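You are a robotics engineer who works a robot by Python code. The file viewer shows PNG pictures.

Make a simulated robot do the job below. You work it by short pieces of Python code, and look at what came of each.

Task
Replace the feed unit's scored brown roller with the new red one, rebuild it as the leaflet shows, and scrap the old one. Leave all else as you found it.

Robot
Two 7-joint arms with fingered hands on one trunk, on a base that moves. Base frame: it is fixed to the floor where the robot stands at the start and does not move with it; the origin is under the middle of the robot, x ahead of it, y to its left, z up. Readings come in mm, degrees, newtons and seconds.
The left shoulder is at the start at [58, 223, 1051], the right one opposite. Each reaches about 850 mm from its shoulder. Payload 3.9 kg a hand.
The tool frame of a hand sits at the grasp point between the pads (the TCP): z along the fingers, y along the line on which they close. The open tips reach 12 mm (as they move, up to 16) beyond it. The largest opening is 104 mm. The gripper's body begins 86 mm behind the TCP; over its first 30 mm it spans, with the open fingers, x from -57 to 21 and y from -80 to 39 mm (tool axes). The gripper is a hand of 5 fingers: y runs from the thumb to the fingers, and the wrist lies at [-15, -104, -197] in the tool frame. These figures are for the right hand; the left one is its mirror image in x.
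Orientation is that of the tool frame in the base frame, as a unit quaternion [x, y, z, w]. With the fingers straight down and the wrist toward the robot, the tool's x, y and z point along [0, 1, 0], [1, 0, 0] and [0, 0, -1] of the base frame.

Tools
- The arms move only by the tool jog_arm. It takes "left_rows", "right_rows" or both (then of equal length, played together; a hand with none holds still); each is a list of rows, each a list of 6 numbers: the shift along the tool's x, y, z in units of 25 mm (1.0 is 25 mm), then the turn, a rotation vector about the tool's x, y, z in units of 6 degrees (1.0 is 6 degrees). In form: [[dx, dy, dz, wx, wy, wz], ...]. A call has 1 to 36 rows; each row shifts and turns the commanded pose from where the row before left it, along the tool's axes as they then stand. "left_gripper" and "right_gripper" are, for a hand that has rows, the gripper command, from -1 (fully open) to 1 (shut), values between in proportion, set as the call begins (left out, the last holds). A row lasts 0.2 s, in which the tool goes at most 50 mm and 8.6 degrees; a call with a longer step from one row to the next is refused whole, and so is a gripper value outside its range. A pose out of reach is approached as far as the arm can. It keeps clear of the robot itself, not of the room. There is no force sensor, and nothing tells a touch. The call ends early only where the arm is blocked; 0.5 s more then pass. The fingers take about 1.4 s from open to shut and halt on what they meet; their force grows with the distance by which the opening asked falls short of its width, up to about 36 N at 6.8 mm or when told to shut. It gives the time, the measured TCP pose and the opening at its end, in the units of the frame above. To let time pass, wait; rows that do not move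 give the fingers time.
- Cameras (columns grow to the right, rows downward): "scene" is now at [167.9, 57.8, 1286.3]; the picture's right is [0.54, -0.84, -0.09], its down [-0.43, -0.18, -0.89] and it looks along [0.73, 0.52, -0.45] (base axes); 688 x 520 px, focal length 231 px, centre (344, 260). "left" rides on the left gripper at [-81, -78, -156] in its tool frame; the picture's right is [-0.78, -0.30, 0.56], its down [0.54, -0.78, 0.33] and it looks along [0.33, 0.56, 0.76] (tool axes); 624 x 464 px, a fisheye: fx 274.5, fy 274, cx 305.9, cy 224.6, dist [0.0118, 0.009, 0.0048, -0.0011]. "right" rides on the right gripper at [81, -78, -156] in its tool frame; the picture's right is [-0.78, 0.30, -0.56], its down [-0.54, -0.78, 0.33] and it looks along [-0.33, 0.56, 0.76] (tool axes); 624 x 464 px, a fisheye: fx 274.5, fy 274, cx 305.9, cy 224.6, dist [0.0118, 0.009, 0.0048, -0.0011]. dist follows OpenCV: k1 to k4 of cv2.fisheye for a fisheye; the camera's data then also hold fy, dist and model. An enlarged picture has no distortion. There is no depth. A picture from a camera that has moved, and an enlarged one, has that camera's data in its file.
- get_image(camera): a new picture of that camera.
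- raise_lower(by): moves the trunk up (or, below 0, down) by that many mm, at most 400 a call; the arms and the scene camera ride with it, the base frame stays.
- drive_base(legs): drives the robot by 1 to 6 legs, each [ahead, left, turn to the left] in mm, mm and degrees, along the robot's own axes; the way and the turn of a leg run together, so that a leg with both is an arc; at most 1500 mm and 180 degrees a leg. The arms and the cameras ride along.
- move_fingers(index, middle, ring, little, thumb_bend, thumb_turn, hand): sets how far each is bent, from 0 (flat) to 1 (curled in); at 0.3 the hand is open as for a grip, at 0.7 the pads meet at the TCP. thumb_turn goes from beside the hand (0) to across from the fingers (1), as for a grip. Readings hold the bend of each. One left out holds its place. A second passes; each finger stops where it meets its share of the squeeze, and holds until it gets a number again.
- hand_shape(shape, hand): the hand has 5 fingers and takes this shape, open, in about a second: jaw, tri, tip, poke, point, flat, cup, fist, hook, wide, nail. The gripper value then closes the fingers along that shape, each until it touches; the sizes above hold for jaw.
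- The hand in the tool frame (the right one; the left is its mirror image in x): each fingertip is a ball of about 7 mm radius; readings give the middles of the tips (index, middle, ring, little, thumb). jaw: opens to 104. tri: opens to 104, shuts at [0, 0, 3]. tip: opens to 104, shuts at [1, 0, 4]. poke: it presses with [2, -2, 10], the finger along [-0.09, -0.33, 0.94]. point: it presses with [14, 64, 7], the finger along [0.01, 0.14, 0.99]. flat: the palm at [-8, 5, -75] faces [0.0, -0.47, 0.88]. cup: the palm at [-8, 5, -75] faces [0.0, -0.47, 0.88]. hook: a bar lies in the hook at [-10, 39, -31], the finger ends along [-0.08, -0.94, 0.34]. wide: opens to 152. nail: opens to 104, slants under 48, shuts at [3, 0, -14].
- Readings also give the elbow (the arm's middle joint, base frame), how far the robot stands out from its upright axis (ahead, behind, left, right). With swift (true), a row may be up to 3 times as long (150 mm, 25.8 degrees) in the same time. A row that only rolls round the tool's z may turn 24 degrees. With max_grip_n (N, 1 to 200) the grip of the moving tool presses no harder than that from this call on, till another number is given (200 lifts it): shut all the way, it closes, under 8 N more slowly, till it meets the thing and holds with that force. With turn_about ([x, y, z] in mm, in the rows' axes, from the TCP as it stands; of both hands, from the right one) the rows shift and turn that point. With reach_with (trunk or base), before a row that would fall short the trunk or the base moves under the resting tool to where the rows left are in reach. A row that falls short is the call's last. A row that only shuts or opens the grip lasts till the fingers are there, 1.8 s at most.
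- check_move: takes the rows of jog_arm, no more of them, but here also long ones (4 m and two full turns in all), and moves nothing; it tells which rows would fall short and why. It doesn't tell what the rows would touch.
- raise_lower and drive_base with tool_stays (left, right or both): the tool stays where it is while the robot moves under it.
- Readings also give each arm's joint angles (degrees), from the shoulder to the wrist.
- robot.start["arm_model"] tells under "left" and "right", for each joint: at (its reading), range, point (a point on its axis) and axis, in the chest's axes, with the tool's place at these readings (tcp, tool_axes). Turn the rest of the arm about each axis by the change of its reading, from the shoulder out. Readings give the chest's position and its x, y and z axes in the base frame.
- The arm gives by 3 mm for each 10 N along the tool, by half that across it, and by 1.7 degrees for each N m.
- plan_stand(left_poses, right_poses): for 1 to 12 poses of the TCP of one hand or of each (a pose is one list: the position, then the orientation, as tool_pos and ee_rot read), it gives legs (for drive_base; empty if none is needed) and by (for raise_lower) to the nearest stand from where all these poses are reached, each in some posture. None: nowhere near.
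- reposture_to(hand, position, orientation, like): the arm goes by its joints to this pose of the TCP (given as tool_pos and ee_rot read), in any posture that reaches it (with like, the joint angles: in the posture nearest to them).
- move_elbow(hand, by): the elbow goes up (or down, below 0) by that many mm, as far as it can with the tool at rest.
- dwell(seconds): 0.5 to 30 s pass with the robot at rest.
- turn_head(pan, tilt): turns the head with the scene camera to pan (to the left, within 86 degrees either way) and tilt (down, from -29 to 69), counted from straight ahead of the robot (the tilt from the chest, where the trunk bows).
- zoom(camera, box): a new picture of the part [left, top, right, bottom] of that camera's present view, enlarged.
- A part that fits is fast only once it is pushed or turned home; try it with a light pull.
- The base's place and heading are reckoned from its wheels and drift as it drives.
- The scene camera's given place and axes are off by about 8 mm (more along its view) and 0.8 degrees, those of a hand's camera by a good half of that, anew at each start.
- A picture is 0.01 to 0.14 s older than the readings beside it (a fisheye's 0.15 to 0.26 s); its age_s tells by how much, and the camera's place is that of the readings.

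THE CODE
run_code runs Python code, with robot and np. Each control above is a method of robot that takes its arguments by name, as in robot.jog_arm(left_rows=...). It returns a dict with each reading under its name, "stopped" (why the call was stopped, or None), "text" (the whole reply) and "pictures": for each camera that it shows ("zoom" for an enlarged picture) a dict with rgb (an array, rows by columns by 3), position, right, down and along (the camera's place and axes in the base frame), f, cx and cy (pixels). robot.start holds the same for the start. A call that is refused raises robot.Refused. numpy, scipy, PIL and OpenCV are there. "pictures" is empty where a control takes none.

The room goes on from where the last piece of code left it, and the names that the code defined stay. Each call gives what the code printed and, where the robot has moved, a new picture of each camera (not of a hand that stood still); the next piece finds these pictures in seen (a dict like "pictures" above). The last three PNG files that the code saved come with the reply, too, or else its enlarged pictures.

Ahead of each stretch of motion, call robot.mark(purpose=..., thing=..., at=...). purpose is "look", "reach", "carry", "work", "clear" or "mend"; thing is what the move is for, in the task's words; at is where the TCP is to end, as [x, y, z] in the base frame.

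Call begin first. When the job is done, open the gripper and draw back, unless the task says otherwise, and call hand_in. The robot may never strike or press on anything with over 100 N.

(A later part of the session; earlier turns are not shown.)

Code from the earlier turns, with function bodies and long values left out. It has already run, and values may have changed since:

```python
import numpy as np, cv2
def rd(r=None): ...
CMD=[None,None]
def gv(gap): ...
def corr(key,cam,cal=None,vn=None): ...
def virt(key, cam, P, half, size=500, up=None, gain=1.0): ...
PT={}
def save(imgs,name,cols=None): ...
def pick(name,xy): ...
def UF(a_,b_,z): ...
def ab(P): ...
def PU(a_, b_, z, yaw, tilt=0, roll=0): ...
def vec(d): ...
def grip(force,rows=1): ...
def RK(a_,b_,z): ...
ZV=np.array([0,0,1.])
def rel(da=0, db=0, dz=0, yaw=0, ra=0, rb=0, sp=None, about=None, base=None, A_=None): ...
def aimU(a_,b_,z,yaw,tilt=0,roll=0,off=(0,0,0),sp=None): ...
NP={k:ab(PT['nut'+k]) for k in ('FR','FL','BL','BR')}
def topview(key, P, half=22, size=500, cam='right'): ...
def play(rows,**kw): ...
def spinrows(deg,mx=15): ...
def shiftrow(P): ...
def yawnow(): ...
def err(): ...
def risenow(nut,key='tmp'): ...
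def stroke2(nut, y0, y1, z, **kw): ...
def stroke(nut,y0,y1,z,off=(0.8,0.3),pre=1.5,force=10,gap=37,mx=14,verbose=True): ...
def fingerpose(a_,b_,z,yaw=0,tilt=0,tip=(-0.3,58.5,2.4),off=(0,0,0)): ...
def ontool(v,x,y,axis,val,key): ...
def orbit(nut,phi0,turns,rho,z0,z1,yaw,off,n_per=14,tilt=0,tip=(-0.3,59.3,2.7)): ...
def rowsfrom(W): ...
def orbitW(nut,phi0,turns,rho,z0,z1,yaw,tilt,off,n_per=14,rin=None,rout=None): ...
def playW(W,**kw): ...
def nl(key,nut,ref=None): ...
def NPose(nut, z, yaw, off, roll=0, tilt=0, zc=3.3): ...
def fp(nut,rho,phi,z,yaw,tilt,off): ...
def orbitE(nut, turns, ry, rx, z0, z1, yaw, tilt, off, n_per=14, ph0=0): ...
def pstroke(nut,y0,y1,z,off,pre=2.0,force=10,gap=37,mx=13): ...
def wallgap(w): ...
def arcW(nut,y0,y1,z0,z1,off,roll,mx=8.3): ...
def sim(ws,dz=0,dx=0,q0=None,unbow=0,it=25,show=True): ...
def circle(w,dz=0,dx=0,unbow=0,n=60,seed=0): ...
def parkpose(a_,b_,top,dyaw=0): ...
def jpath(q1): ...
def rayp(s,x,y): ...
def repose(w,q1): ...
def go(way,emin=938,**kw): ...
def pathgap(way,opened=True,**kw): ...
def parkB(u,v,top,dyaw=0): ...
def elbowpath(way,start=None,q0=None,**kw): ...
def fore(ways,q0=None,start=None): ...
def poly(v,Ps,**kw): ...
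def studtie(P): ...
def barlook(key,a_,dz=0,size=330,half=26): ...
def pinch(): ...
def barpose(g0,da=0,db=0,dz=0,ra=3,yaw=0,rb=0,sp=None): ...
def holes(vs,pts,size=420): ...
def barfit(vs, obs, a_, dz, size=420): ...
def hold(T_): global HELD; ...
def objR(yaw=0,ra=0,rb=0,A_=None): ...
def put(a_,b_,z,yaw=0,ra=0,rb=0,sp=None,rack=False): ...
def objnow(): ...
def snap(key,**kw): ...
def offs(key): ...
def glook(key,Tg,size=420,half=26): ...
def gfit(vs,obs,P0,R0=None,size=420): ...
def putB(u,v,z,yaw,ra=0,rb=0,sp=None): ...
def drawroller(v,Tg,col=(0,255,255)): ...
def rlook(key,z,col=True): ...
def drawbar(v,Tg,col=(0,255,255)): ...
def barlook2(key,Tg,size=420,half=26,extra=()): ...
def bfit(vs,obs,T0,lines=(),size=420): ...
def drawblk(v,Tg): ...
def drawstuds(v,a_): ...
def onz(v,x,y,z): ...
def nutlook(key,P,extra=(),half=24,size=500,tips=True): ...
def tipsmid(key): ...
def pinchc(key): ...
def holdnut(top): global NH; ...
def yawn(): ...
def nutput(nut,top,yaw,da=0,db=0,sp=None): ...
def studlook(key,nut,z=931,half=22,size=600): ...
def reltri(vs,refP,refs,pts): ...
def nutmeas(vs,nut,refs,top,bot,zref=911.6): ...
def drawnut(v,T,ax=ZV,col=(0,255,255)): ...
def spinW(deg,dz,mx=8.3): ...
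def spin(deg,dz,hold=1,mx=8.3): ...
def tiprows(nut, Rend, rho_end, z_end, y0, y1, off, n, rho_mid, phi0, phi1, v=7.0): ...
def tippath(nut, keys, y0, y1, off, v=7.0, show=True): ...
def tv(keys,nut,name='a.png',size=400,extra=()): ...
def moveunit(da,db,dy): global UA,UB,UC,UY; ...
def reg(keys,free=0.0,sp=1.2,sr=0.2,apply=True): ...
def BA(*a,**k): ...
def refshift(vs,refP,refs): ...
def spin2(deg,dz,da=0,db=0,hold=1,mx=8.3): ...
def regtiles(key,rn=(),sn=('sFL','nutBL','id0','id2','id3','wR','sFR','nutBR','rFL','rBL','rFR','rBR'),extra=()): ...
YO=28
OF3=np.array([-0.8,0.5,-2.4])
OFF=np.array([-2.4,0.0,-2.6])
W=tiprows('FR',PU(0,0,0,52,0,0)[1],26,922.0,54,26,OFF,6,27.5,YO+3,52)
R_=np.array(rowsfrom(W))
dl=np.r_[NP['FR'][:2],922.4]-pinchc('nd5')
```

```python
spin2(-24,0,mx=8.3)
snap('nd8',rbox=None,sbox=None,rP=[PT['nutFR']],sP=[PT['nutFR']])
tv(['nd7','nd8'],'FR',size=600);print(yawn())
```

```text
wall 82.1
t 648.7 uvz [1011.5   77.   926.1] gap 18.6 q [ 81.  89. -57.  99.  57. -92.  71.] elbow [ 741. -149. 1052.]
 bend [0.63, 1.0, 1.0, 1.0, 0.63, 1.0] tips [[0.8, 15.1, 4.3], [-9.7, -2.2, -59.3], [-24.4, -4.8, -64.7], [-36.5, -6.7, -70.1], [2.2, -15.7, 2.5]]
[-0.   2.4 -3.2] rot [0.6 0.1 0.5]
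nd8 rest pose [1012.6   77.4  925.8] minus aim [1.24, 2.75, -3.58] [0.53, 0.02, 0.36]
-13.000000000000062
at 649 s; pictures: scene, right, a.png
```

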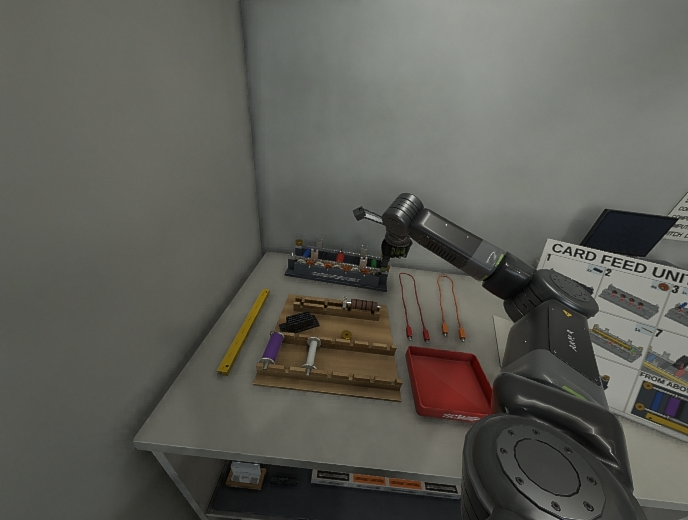

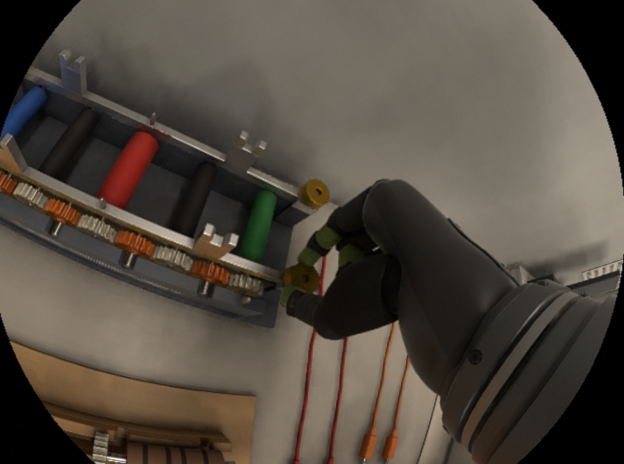

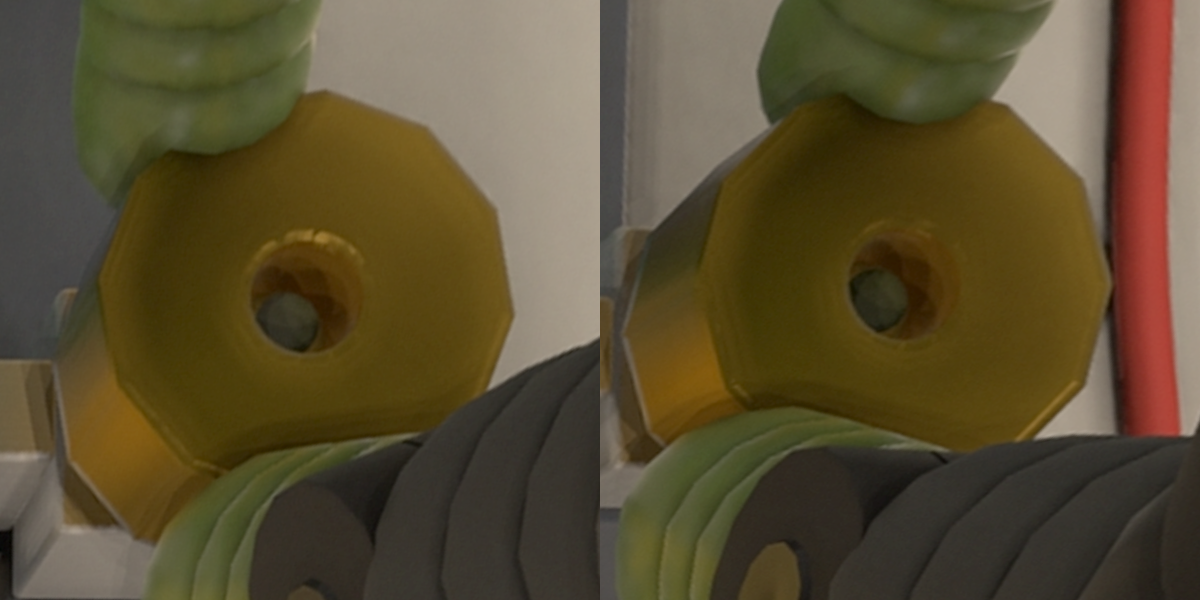

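```python
ks_=['n0','nd3','nd4','nd5','nd8']
ims=[topview(k,UF(*NP['FR'][:2],926.4),half=7,size=280) for k in ks_]
for k in ks_:
    o=corr(k,'right')[0];d=vec(o-UF(*NP['FR'][:2],926.4));print(k,(d[:2]/d[2]).round(3))
ims2=[topview(k,UF(*NP['BR'][:2],926.4),half=7,size=280) for k in ['b0','b2','nc4','nc6','nc7']]
for k in ['b0','b2','nc4','nc6','nc7']:
    o=corr(k,'right')[0];d=vec(o-UF(*NP['BR'][:2],926.4));print(k,(d[:2]/d[2]).round(3))
save([np.clip(i.astype(float)*1.7,0,255).astype(np.uint8) for i in ims+ims2],'a.png',5)
```

```text
n0 [-0.4  0.5]
nd3 [-0.6  0.2]
nd4 [-0.7  0.2]
nd5 [-0.7 -0.1]
nd8 [-0.3  0.6]
b0 [-1.   0.8]
b2 [-0.7  0.1]
nc4 [-0.7  0.1]
nc6 [-1.5  0. ]
nc7 [-1.4  0.5]
at 649 s; pictures: a.png
```

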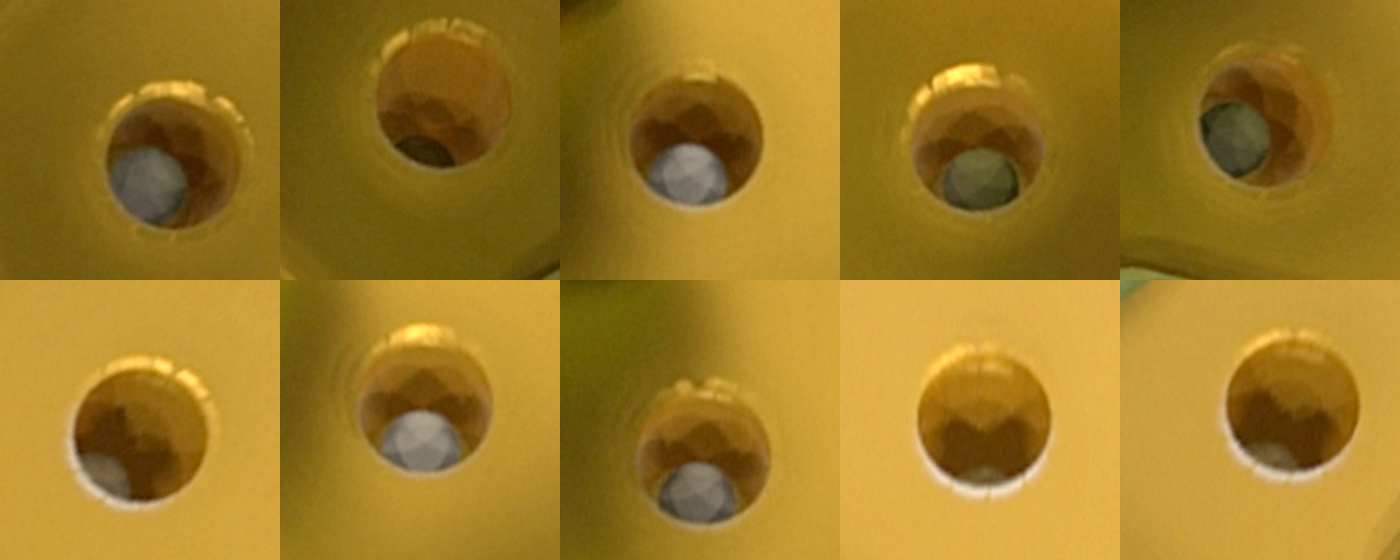

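```python
piv=CMD[0]+CMD[1]@np.array([0.3,0,3.3])
play([[0]*6]*2,right_gripper=gv(37))
W=[rel(yaw=y,about=piv) for y in (8,22,38,52,60)]
rows=rowsfrom(W);print(np.round(rows,2))
rows=[[0,0,0,0,0,r_[5]] for r_ in rows]
play(rows+[[0]*6]*2);rd();print(err(),yawn())
regtiles('nd9',('nutFR','id3','id2','wR','rBR'),sn=('sFL','nutBL','id0','id3','wR','rFL','rBR'))
```

```text
[[ 0.   0.   0.   0.   0.  -1.3]
 [ 0.   0.   0.   0.   0.  -2.3]
 [ 0.   0.   0.   0.   0.  -2.7]
 [ 0.   0.   0.   0.   0.  -2.3]
 [ 0.   0.   0.   0.   0.  -1.3]]
t 652.6 uvz [1011.9   74.9  927.3] gap 36.4 q [ 85.  98. -64.  89.  94. -64.  -3.] elbow [ 709. -187. 1064.]
 bend [0.55, 0.93, 0.95, 0.96, 0.56, 1.0] tips [[-0.3, 26.3, 3.9], [-9.1, -4.6, -48.5], [-24.7, -7.2, -54.5], [-35.9, -7.4, -61.9], [-0.4, -26.9, 3.2]]
[ 0.5  0.3 -2. ] 46.99999999999995
nd9 rest pose [1012.4   74.8  927.6] minus aim [1.04, 0.19, -1.76] [0.71, -0.02, 0.27]
at 653 s; pictures: scene, right, b.png
```

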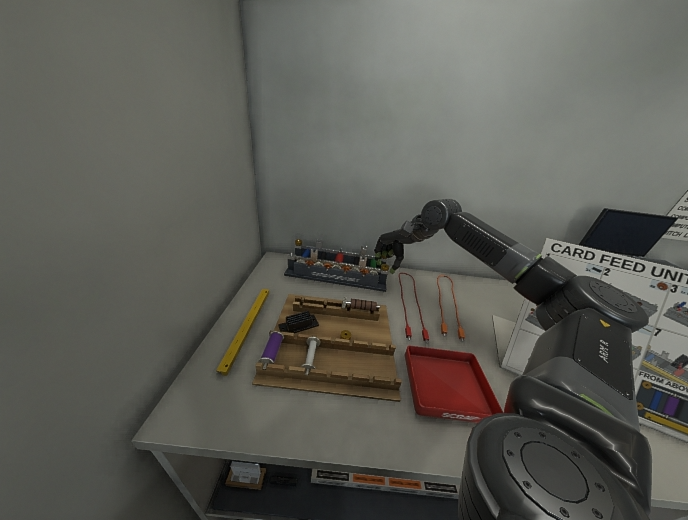

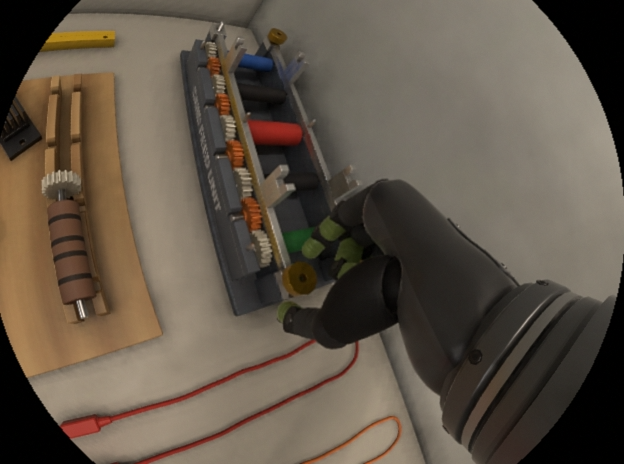

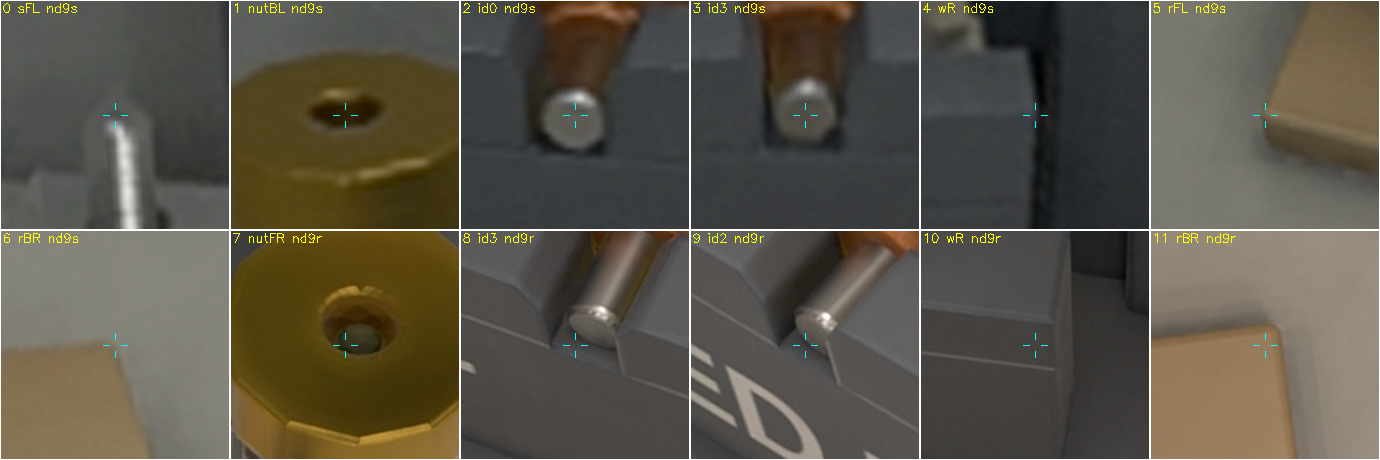

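```python
pick('b.png',[(115,110),(345,111),(573,121),(805,112),(1034,113),(1265,112),(114,342),(359,323),(592,327),(815,324),(1053,322),(1279,326)]);reg('nd9');offs('nd9')
dl=np.r_[NP['FR'][:2],922.4]-pinchc('nd9');print(dl)
assert np.abs(dl).max()<3.5
playW([rel(*(dl*0.7))],right_gripper=gv(30));grip(18);print(err())
spin2(-22,0,0,-0.8,mx=7.5)
snap('nd10',rbox=None,sbox=None,rP=[PT['nutFR']],sP=[PT['nutFR']])
tv(['nd9','nd10'],'FR',size=600)
```

```text
cost 8.6 unit [-0.0, 0.0, -0.0] worst [('id0', 'nd9', 's', 0.72), ('id2', 'nd9', 'r', 0.37), ('sFL', 'nd9', 's', 0.26)] {('nd9', 'right'): [-1.61, 0.77, -1.97, -0.22, -0.01, -0.13], ('nd9', 'scene'): [-0.05, -0.04, -0.05, -0.01, 0.01, -0.0]}
nd9 true [ -37.7 -143.9  925.6] true-aim [-0.26, 1.5, -3.73] rot [0.49, 0.09, 0.14]
[ 0.2 -0.8  0.1]
t 654.9 uvz [1010.7   73.4  926.6] gap 21.3 q [ 85.  98. -64.  89.  94. -64.  -3.] elbow [ 709. -187. 1064.]
 bend [0.63, 0.97, 0.99, 1.0, 0.63, 1.0] tips [[1.4, 17.3, 3.3], [-7.7, -3.8, -54.2], [-25.0, -7.5, -62.3], [-36.6, -8.4, -68.3], [-0.3, -16.1, 2.1]]
[-0.7 -0.8 -2.8]
wall 75.0
t 656.1 uvz [1010.4   73.4  926.8] gap 20.5 q [ 82.  98. -61.  96.  77. -68.  29.] elbow [ 706. -186. 1066.]
 bend [0.63, 1.0, 1.0, 1.0, 0.63, 1.0] tips [[0.3, 17.1, 2.7], [-7.6, -2.4, -59.4], [-24.6, -5.3, -65.0], [-36.7, -5.8, -69.7], [1.1, -15.9, 2.8]]
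[-0.7 -0.1 -2.6] rot [ 0.7 -0.1  0.2]
nd10 rest pose [1011.8   75.   926.5] minus aim [0.67, 1.55, -2.94] [0.65, -0.05, 0.01]
at 656 s; pictures: scene, right, a.png
```

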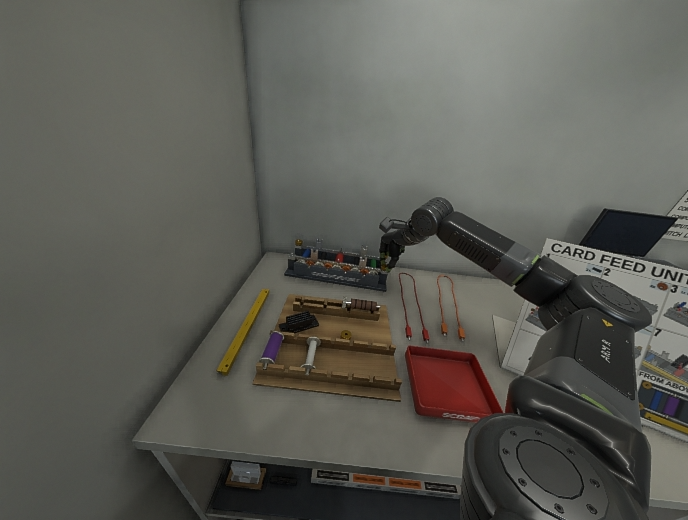

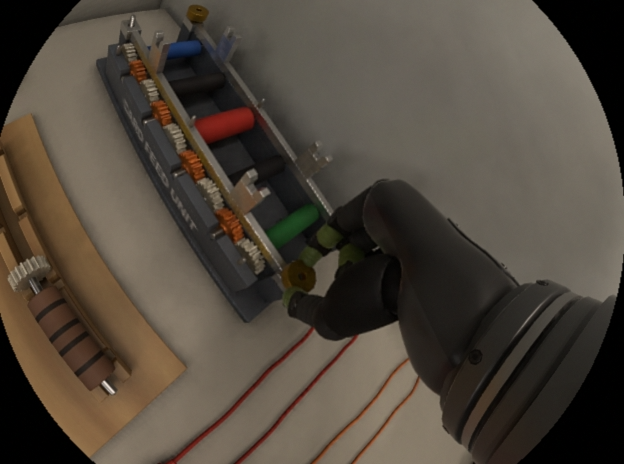

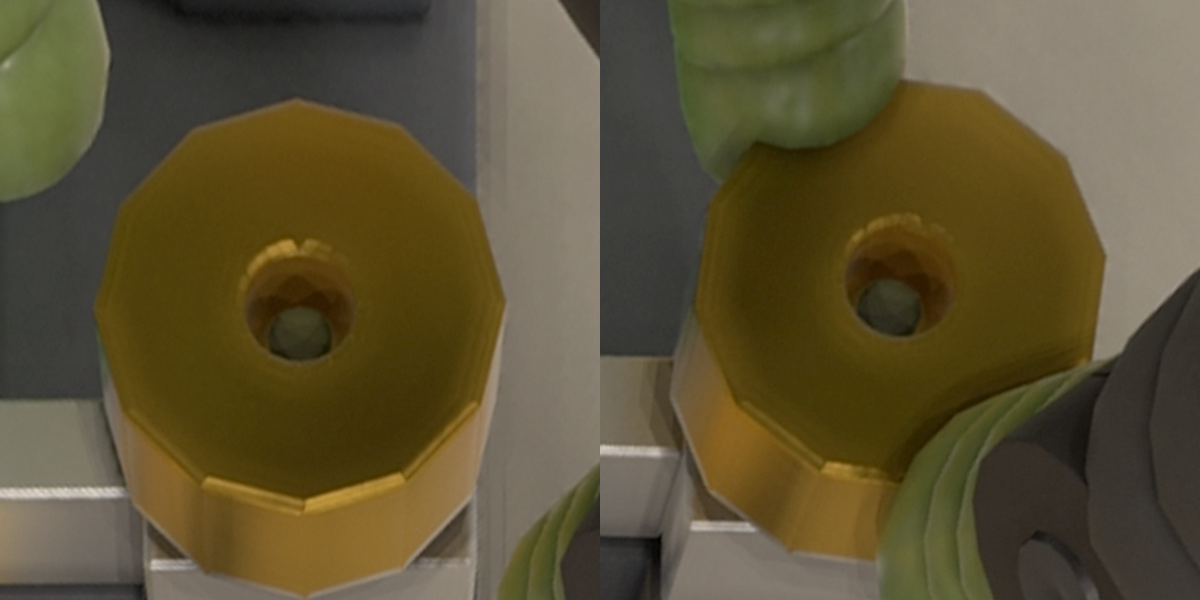

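```python
spin2(-22,0,0,-0.5,mx=7.5)
snap('nd11',rbox=None,sbox=None,rP=[PT['nutFR']],sP=[PT['nutFR']])
tv(['nd10','nd11'],'FR',size=600);print(yawn())
```

```text
wall 82.3
t 657.1 uvz [1010.3   73.4  926.8] gap 20.6 q [ 81.  94. -58. 100.  63. -80.  55.] elbow [ 721. -175. 1060.]
 bend [0.63, 1.0, 1.0, 1.0, 0.63, 1.0] tips [[0.3, 17.1, 2.7], [-7.6, -2.4, -59.4], [-24.6, -5.3, -65.0], [-36.7, -5.8, -69.7], [-0.4, -16.6, 3.0]]
[-0.7  0.3 -2.6] rot [ 0.5 -0.1  0.4]
nd11 rest pose [1012.1   74.5  927.3] minus aim [1.13, 1.35, -2.09] [0.52, -0.03, 0.23]
2.9999999999999387
at 657 s; pictures: scene, right, a.png
```

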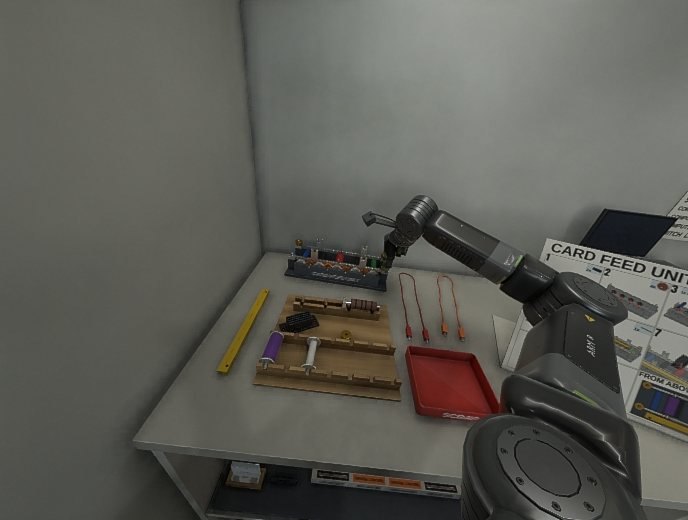

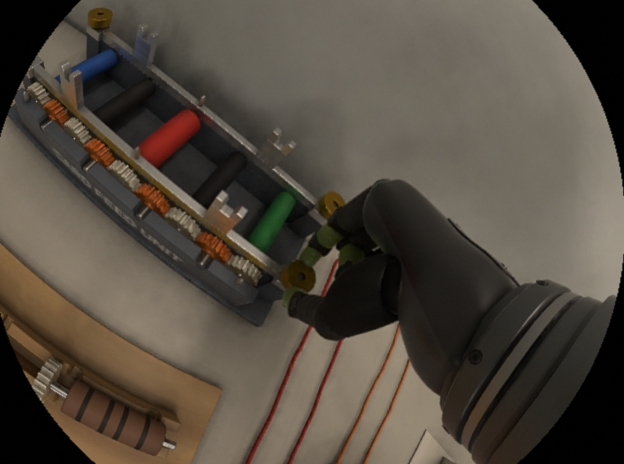

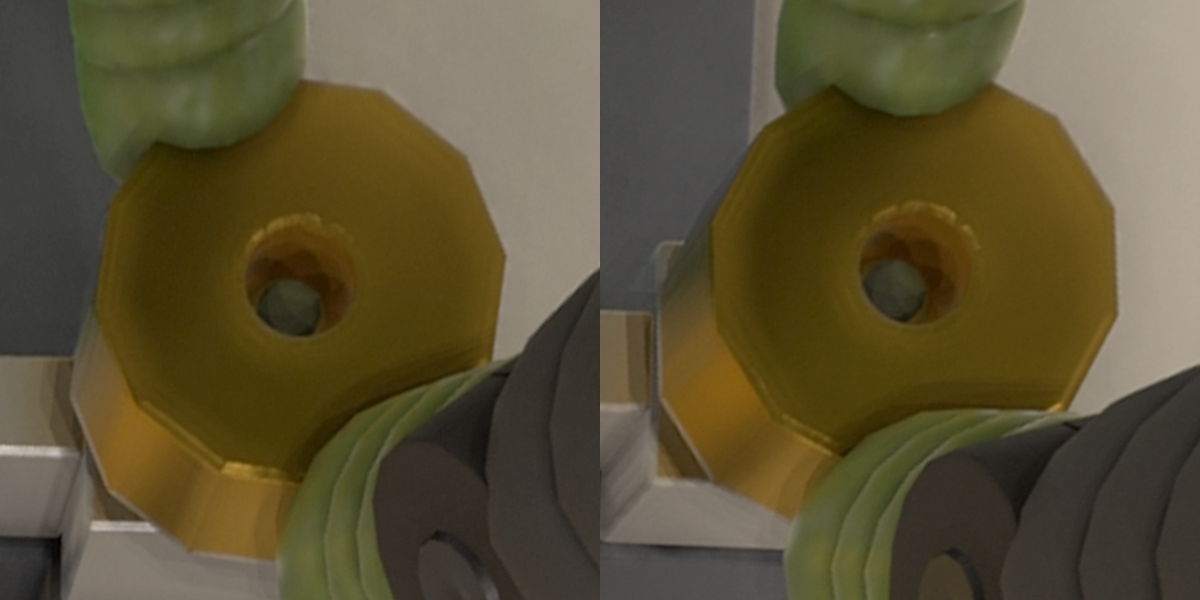

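```python
spin2(-21,0,-0.3,-0.5,mx=7.5)
snap('nd12',rbox=None,sbox=None,rP=[PT['nutFR']],sP=[PT['nutFR']])
tv(['nd11','nd12'],'FR',size=600);print(yawn())
ks_=['n0','nd5','nd8','nd9','nd12']
ims=[topview(k,UF(*NP['FR'][:2],926.4),half=7,size=280) for k in ks_]
for k in ks_:
    o=corr(k,'right')[0];d=vec(o-UF(*NP['FR'][:2],926.4));print(k,(d[:2]/d[2]).round(3).tolist())
save([np.clip(i.astype(float)*1.7,0,255).astype(np.uint8) for i in ims],'b.png',5)
```

```text
wall 82.6
t 658.3 uvz [1009.9   74.7  927.3] gap 20.2 q [ 81.  88. -56.  99.  55. -96.  75.] elbow [ 744. -144. 1046.]
 bend [0.63, 1.0, 1.0, 1.0, 0.63, 1.0] tips [[0.6, 15.6, 3.5], [-7.6, -2.4, -59.4], [-24.7, -3.5, -66.1], [-36.7, -5.8, -69.7], [-3.0, -16.5, 1.7]]
[-0.8  1.9 -2.1] rot [ 0.6 -0.1  0.4]
nd12 rest pose [1012.1   75.5  927.3] minus aim [1.55, 2.78, -2.11] [0.53, -0.32, 0.18]
-18.000000000000075
n0 [-0.441, 0.452]
nd5 [-0.695, -0.054]
nd8 [-0.342, 0.613]
nd9 [-0.706, -0.001]
nd12 [-0.291, 0.624]
at 658 s; pictures: scene, right, a.png, b.png
```

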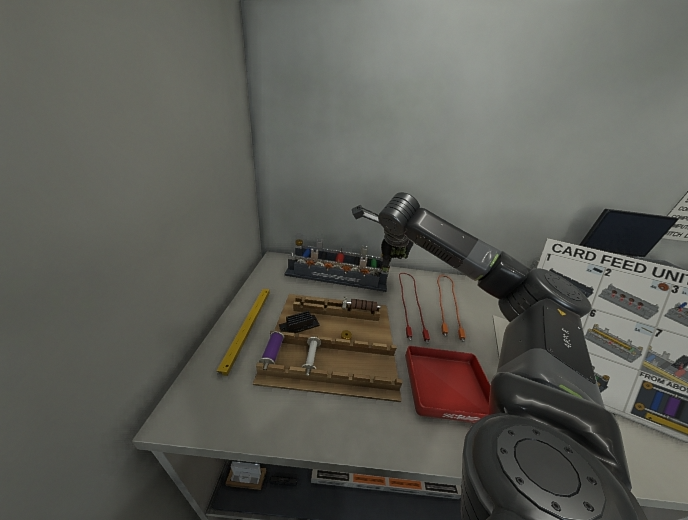

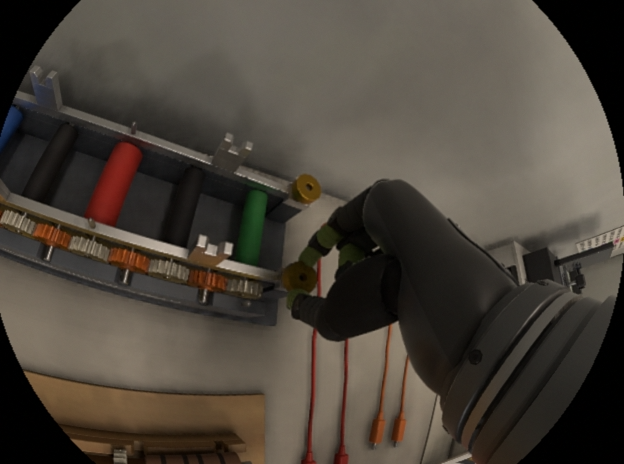

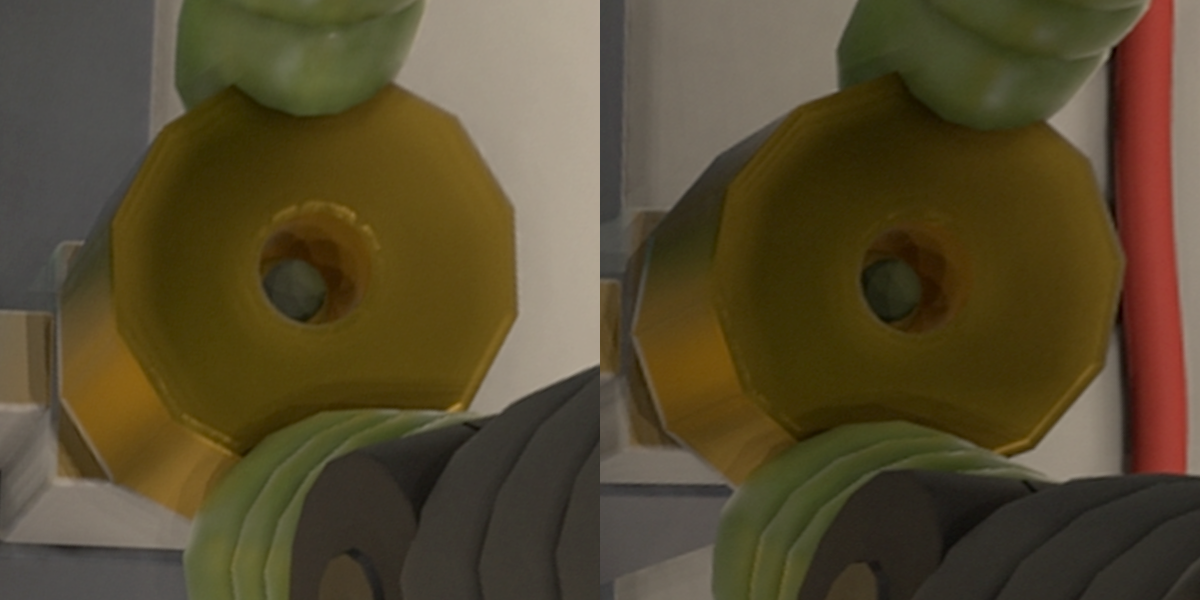

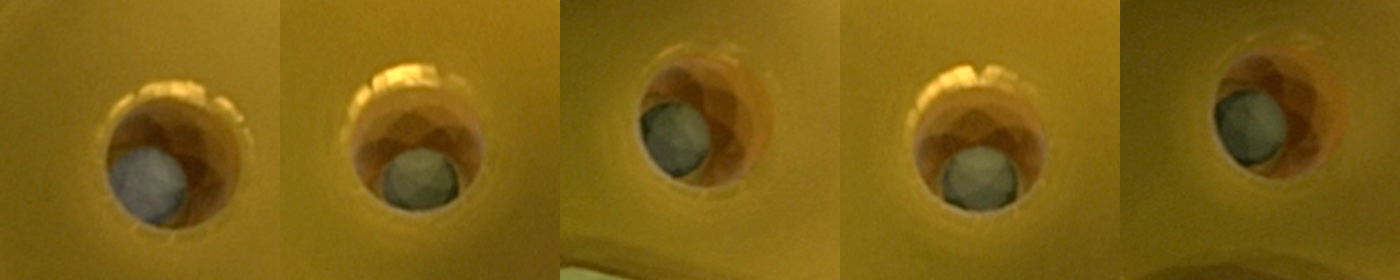

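```python
spin2(-6,0,0,0,mx=7.5)
snap('nd13',rbox=None,sbox=None,rP=[PT['nutFR']],sP=[PT['nutFR']])
tv(['nd12','nd13'],'FR',size=600);print(yawn())
```

```text
wall 85.1
t 659.2 uvz [1010.9   73.7  925.8] gap 20.6 q [  81.   86.  -56.   97.   53. -101.   79.] elbow [ 749. -133. 1046.]
 bend [0.63, 1.0, 1.0, 1.0, 0.63, 1.0] tips [[1.8, 17.0, 2.5], [-7.9, -2.2, -58.2], [-24.7, -3.5, -66.1], [-36.7, -5.8, -69.7], [-1.7, -15.8, 1.9]]
[ 0.3  1.  -3.6] rot [0.6 0.1 0.5]
nd13 rest pose [1011.4   74.9  927.5] minus aim [0.93, 2.14, -1.87] [0.73, 0.01, 0.3]
-24.00000000000007
at 659 s; pictures: scene, right, a.png
```

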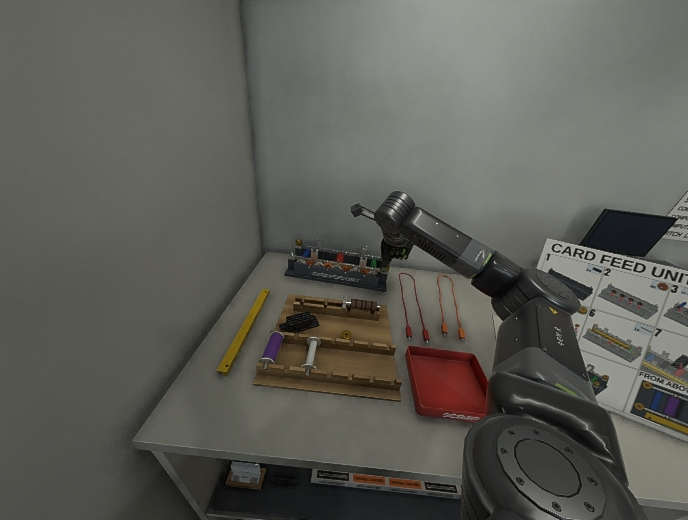

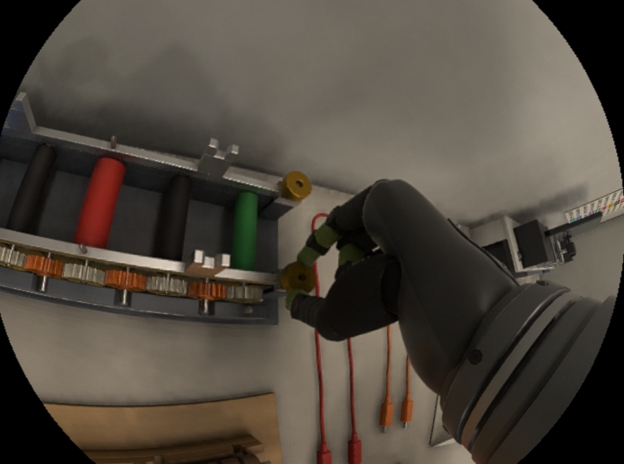

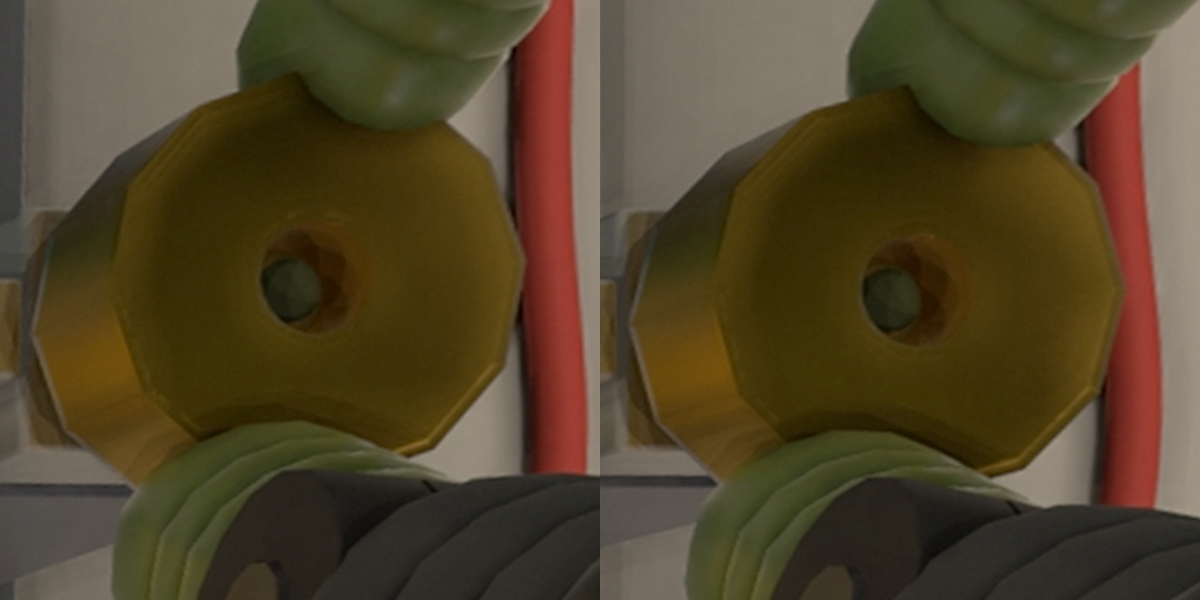

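```python
play([[0]*6]*2,right_gripper=gv(37))
play([[0,0,0,0,0,-y/6] for y in (8,15,14,7)]);
playW([rel(0.3,0.4,0)],right_gripper=gv(30))
snap('nd14',rbox=None,sbox=None,rP=[PT['nutFR']],sP=[PT['nutFR']])
grip(18);print(err(),yawn())
spin2(-21,0,-0.3,-0.5,mx=6.5)
snap('nd15',rbox=None,sbox=None,rP=[PT['nutFR']],sP=[PT['nutFR']])
tv(['nd14','nd15'],'FR',size=600);print(yawn())
```

```text
nd14 rest pose [1011.4   72.5  927.2] minus aim [0.59, -0.59, -2.16] [0.64, 0.2, -0.13]
t 664.7 uvz [1009.6   76.5  926.7] gap 17.0 q [ 82.  98. -61.  98.  73. -70.  36.] elbow [ 709. -183. 1062.]
 bend [0.62, 0.97, 0.99, 1.0, 0.65, 1.0] tips [[-0.3, 17.8, 3.9], [-8.7, -4.2, -53.8], [-25.6, -6.8, -61.3], [-35.7, -8.0, -66.4], [-3.2, -15.3, 3.0]]
[-1.4  3.3 -2.7] 19.99999999999992
wall 82.8
t 666.5 uvz [1010.3   76.8  926.5] gap 17.6 q [ 81.  94. -58. 100.  62. -83.  59.] elbow [ 725. -166. 1058.]
 bend [0.61, 1.0, 1.0, 1.0, 0.64, 1.0] tips [[-0.3, 17.8, 3.9], [-8.6, -1.5, -58.3], [-24.7, -4.2, -67.0], [-36.6, -5.2, -70.4], [-2.7, -15.9, 1.4]]
[-0.3  3.7 -2.9] rot [0.8 0.  1. ]
nd15 rest pose [1011.    76.7  926.1] minus aim [0.67, 3.65, -3.31] [0.82, -0.01, 0.77]
-1.0000000000000904
at 666 s; pictures: scene, right, a.png
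```

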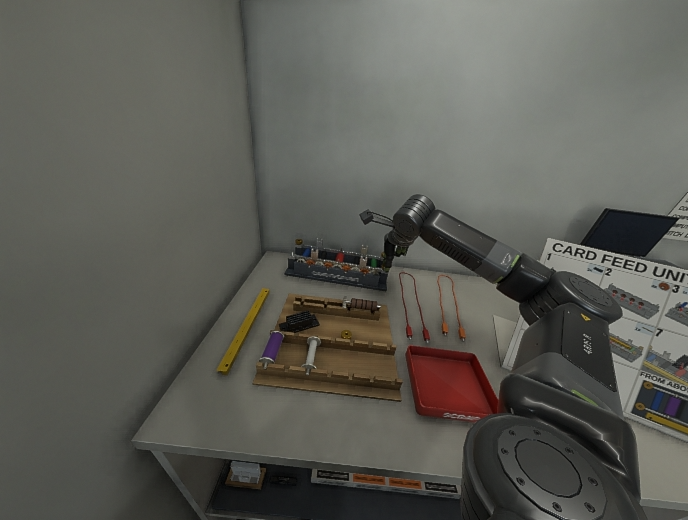

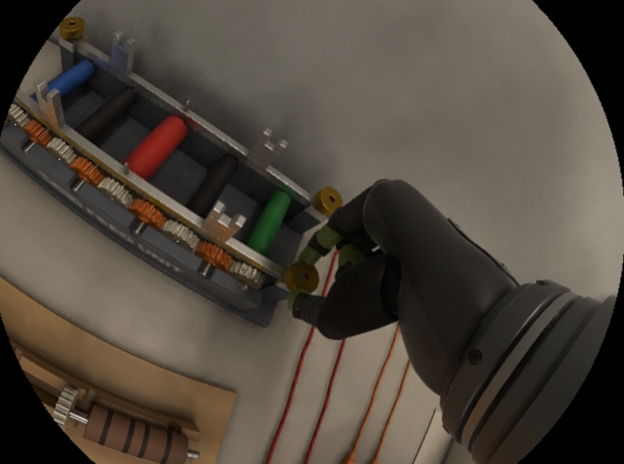

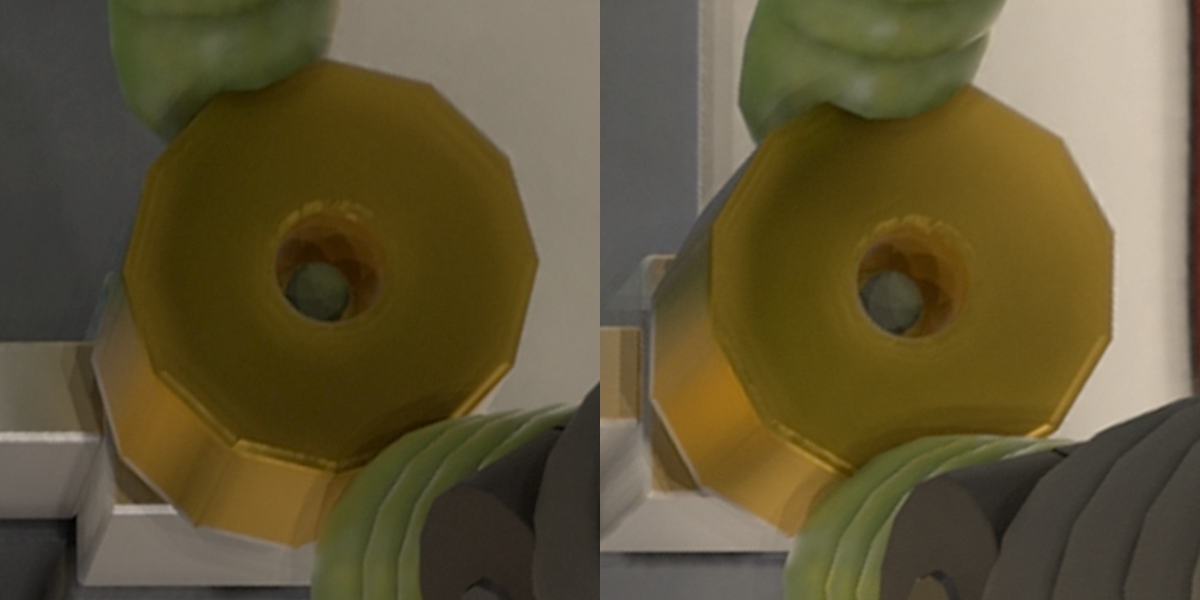

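```python
spin2(-20,0,-0.3,-2.6,mx=6.5)
snap('nd16',rbox=None,sbox=None,rP=[PT['nutFR']],sP=[PT['nutFR']])
tv(['nd15','nd16'],'FR',size=600);print(yawn())
regtiles('nd17',(),sn=('sFL','nutBL','id0','id3','wR','rFL','rBR'))
```

```text
wall 83.2
t 667.6 uvz [1007.3   70.1  926.2] gap 18.0 q [ 81.  87. -56.  98.  54. -98.  77.] elbow [ 745. -142. 1048.]
 bend [0.63, 1.0, 1.0, 1.0, 0.64, 1.0] tips [[-0.1, 16.2, 2.7], [-8.6, -1.5, -58.3], [-24.7, -4.2, -67.0], [-36.6, -5.2, -70.4], [-0.3, -14.9, 2.6]]
[-2.4 -0.9 -3.2] rot [0.3 0.2 0.7]
nd16 rest pose [1010.    70.8  925.9] minus aim [0.18, 0.01, -3.55] [0.24, 0.15, 0.56]
-21.00000000000008
nd17 rest pose [1010.    70.8  925.9] minus aim [0.18, 0.01, -3.55] [0.24, 0.15, 0.56]
at 668 s; pictures: scene, right, a.png, b.png
```

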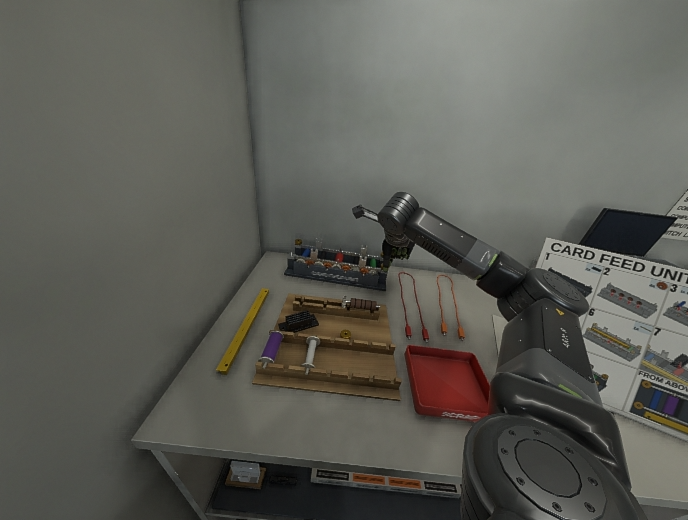

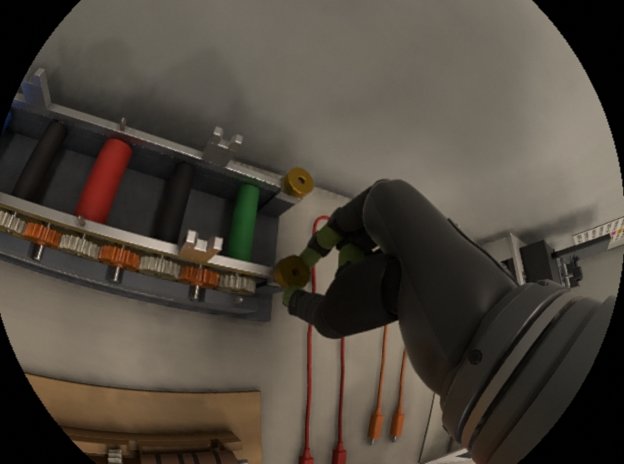

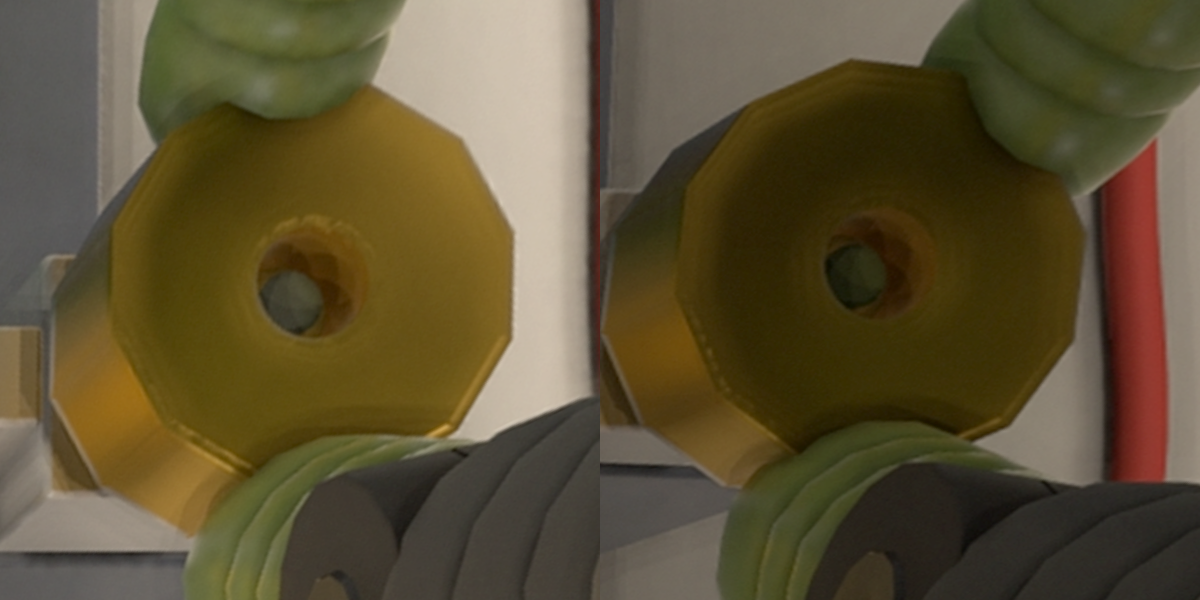

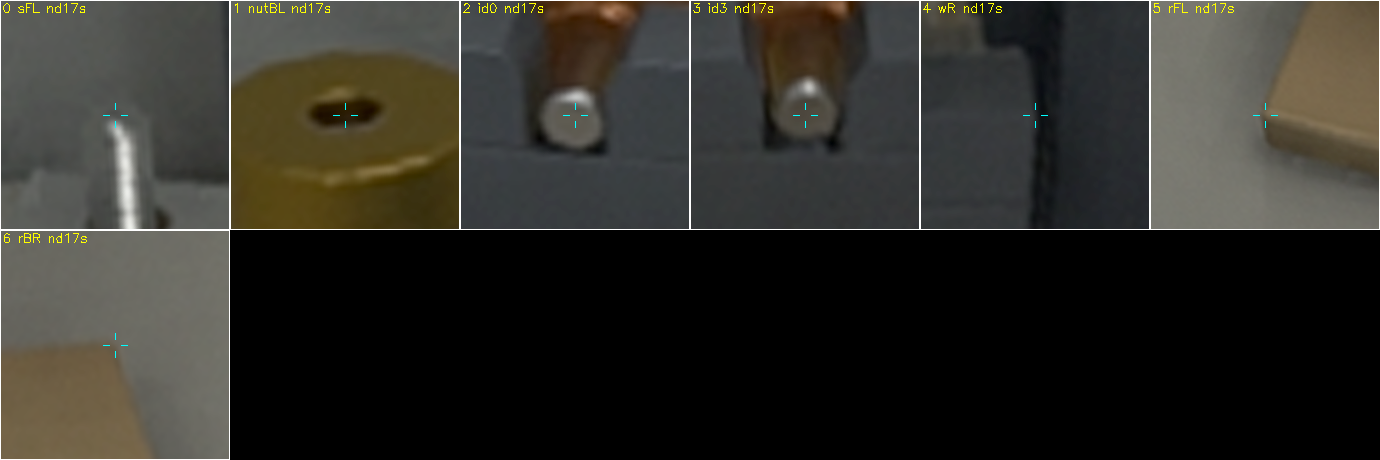

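```python
def boreview(k,n,cen,half=4.5,size=450):
    P=UF(NP[n][0]+cen[0],NP[n][1]+cen[1],926.4);im=topview(k,P,half=half,size=size)
    o=corr(k,'right')[0];d=vec(o-P);print(k,(d[:2]/d[2]).round(3).tolist(),round(float(np.hypot(*d[:2])/d[2]),3))
    im=np.clip(im.astype(float)*2.0,0,255).astype(np.uint8);cv2.putText(im,k,(5,15),0,.6,(255,255,255),1);return im
ims=[boreview('n0','FR',(-1.15,-1.7)),boreview('nd8','FR',(0.95,-0.3)),boreview('nd12','FR',(1.15,-0.95)),boreview('nd16','FR',(2.3,1.2)),boreview('nd15','FR',(1.2,-0.8)),boreview('nd9','FR',(-0.3,0))]
save(ims,'a.png',3)
```

```text
n0 [-0.434, 0.462] 0.634
nd8 [-0.347, 0.614] 0.706
nd12 [-0.298, 0.63] 0.697
nd16 [-0.282, 0.611] 0.673
nd15 [-0.48, 0.516] 0.705
nd9 [-0.704, -0.001] 0.704
at 668 s; pictures: a.png
```

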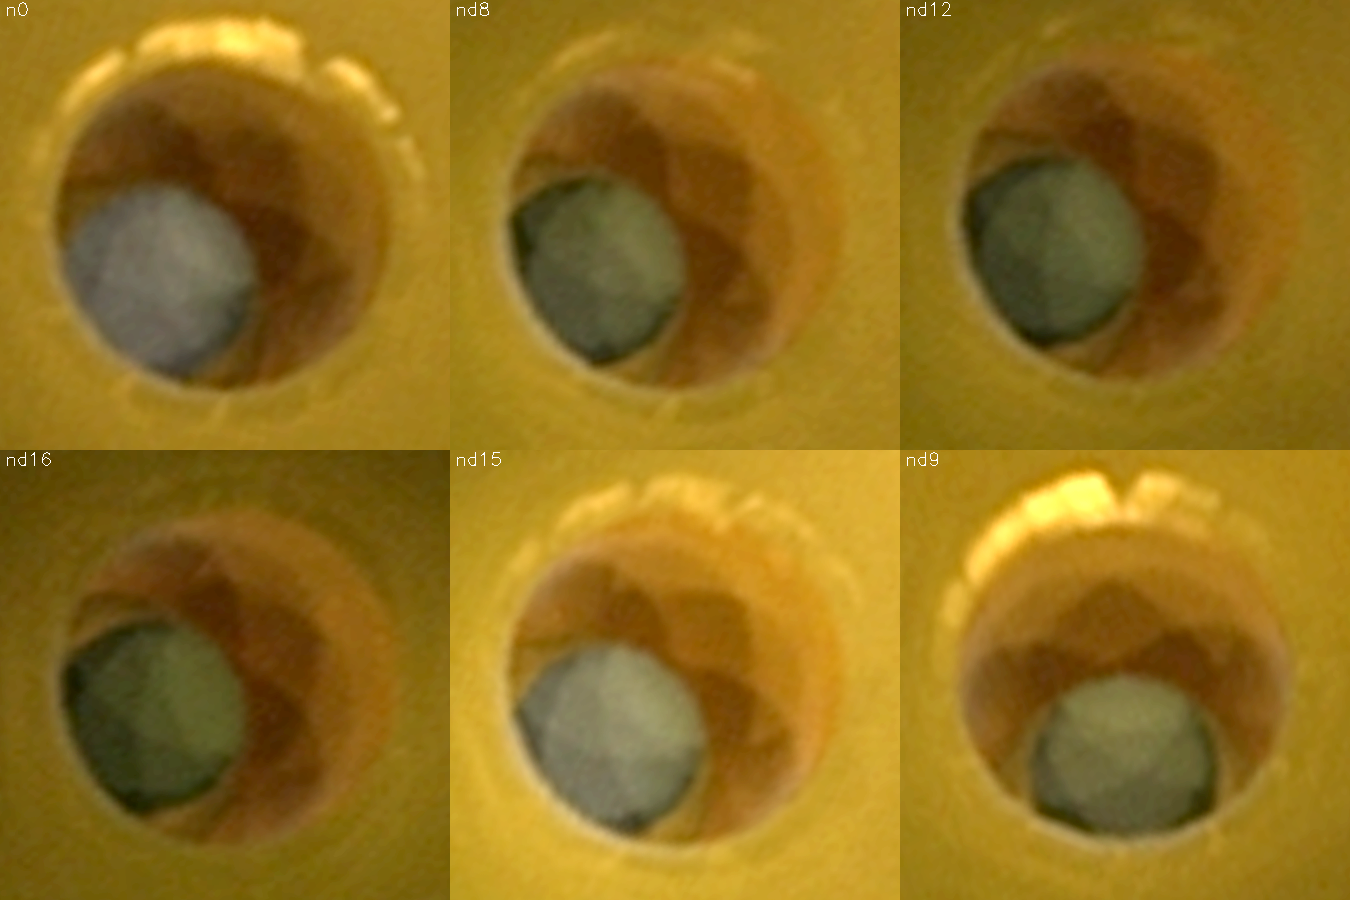

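```python
NP['kFL']=ab(RK(68,-27,869.9));print(NP['kFL'])
OFF=np.array([-2.2,-0.5,-2.0])
hov=NPose('kFL',888.5,86,OFF,0)
way=[rel(0,1,9,sp=7),rel(-8,2,36,yaw=8),aimU(-110,-125,965,20,0,0),NPose('kFL',945,76,OFF,0),NPose('kFL',915,86,OFF,0),hov+(14,)]
fore([way]);pathgap(way,opened=False)
robot.mark(purpose='clear',thing='front-right brass thumb nut',at=[float(x) for x in way[1][0]])
play([[0]*6]*2,right_gripper=gv(38))
robot.mark(purpose='reach',thing='front-left brass thumb nut',at=[float(x) for x in NPose('kFL',869.3,86,OFF,0)[0]])
go(way,hold=2,rstep=8.3)
P=UF(*NP['kFL'])
regtiles('ne0',('rFR','rBR','rFL'),extra=[P],sn=('sFL','nutBL','id0','id2','id3','wR','nutFR','nutBR','rFL','rBL','rFR','rBR'))
vs=[virt('ne0',c_,P+ZV*4,36,600,gain=1.15) for c_ in ('right','scene')];save(vs,'a.png')
```

```text
[-270.9  -55.5  869.9]
  low [ 749. -139. 1044.] end [ 686. -209. 1068.] [ 84. 103. -68. 127. 102. -57.  -9.] err 0.0
wall gaps [86, 87, 90, 100, 113, 126, 138, 151, 169, 185, 200, 215, 232, 249, 267, 286, 295, 297, 297, 297, 297] camera to left wall 326
elbow low [ 749. -139. 1044.] leaflet 131.0 end q [ 84. 103. -68. 127. 102. -57.  -9.] ikerr 0.0
t 673.5 uvz [787.3 179.7 888.7] gap 39.5 q [ 88. 104. -72. 127. 102. -57. -10.] elbow [ 682. -209. 1066.]
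 bend [0.55, 0.93, 0.95, 0.96, 0.55, 1.0] tips [[-0.4, 25.8, 4.3], [-8.5, -4.2, -46.3], [-24.4, -7.2, -54.8], [-35.9, -8.3, -62.2], [-0.5, -27.3, 3.7]]
 err uvz [0.18, -1.51, -1.8] rot(u,v,z) [0.28, 0.16, 0.13]
ne0 rest pose [786.5 179.1 887.6] minus aim [-0.61, -2.12, -2.9] [0.31, 0.23, -0.07]
at 674 s; pictures: scene, right, b.png, a.png
```

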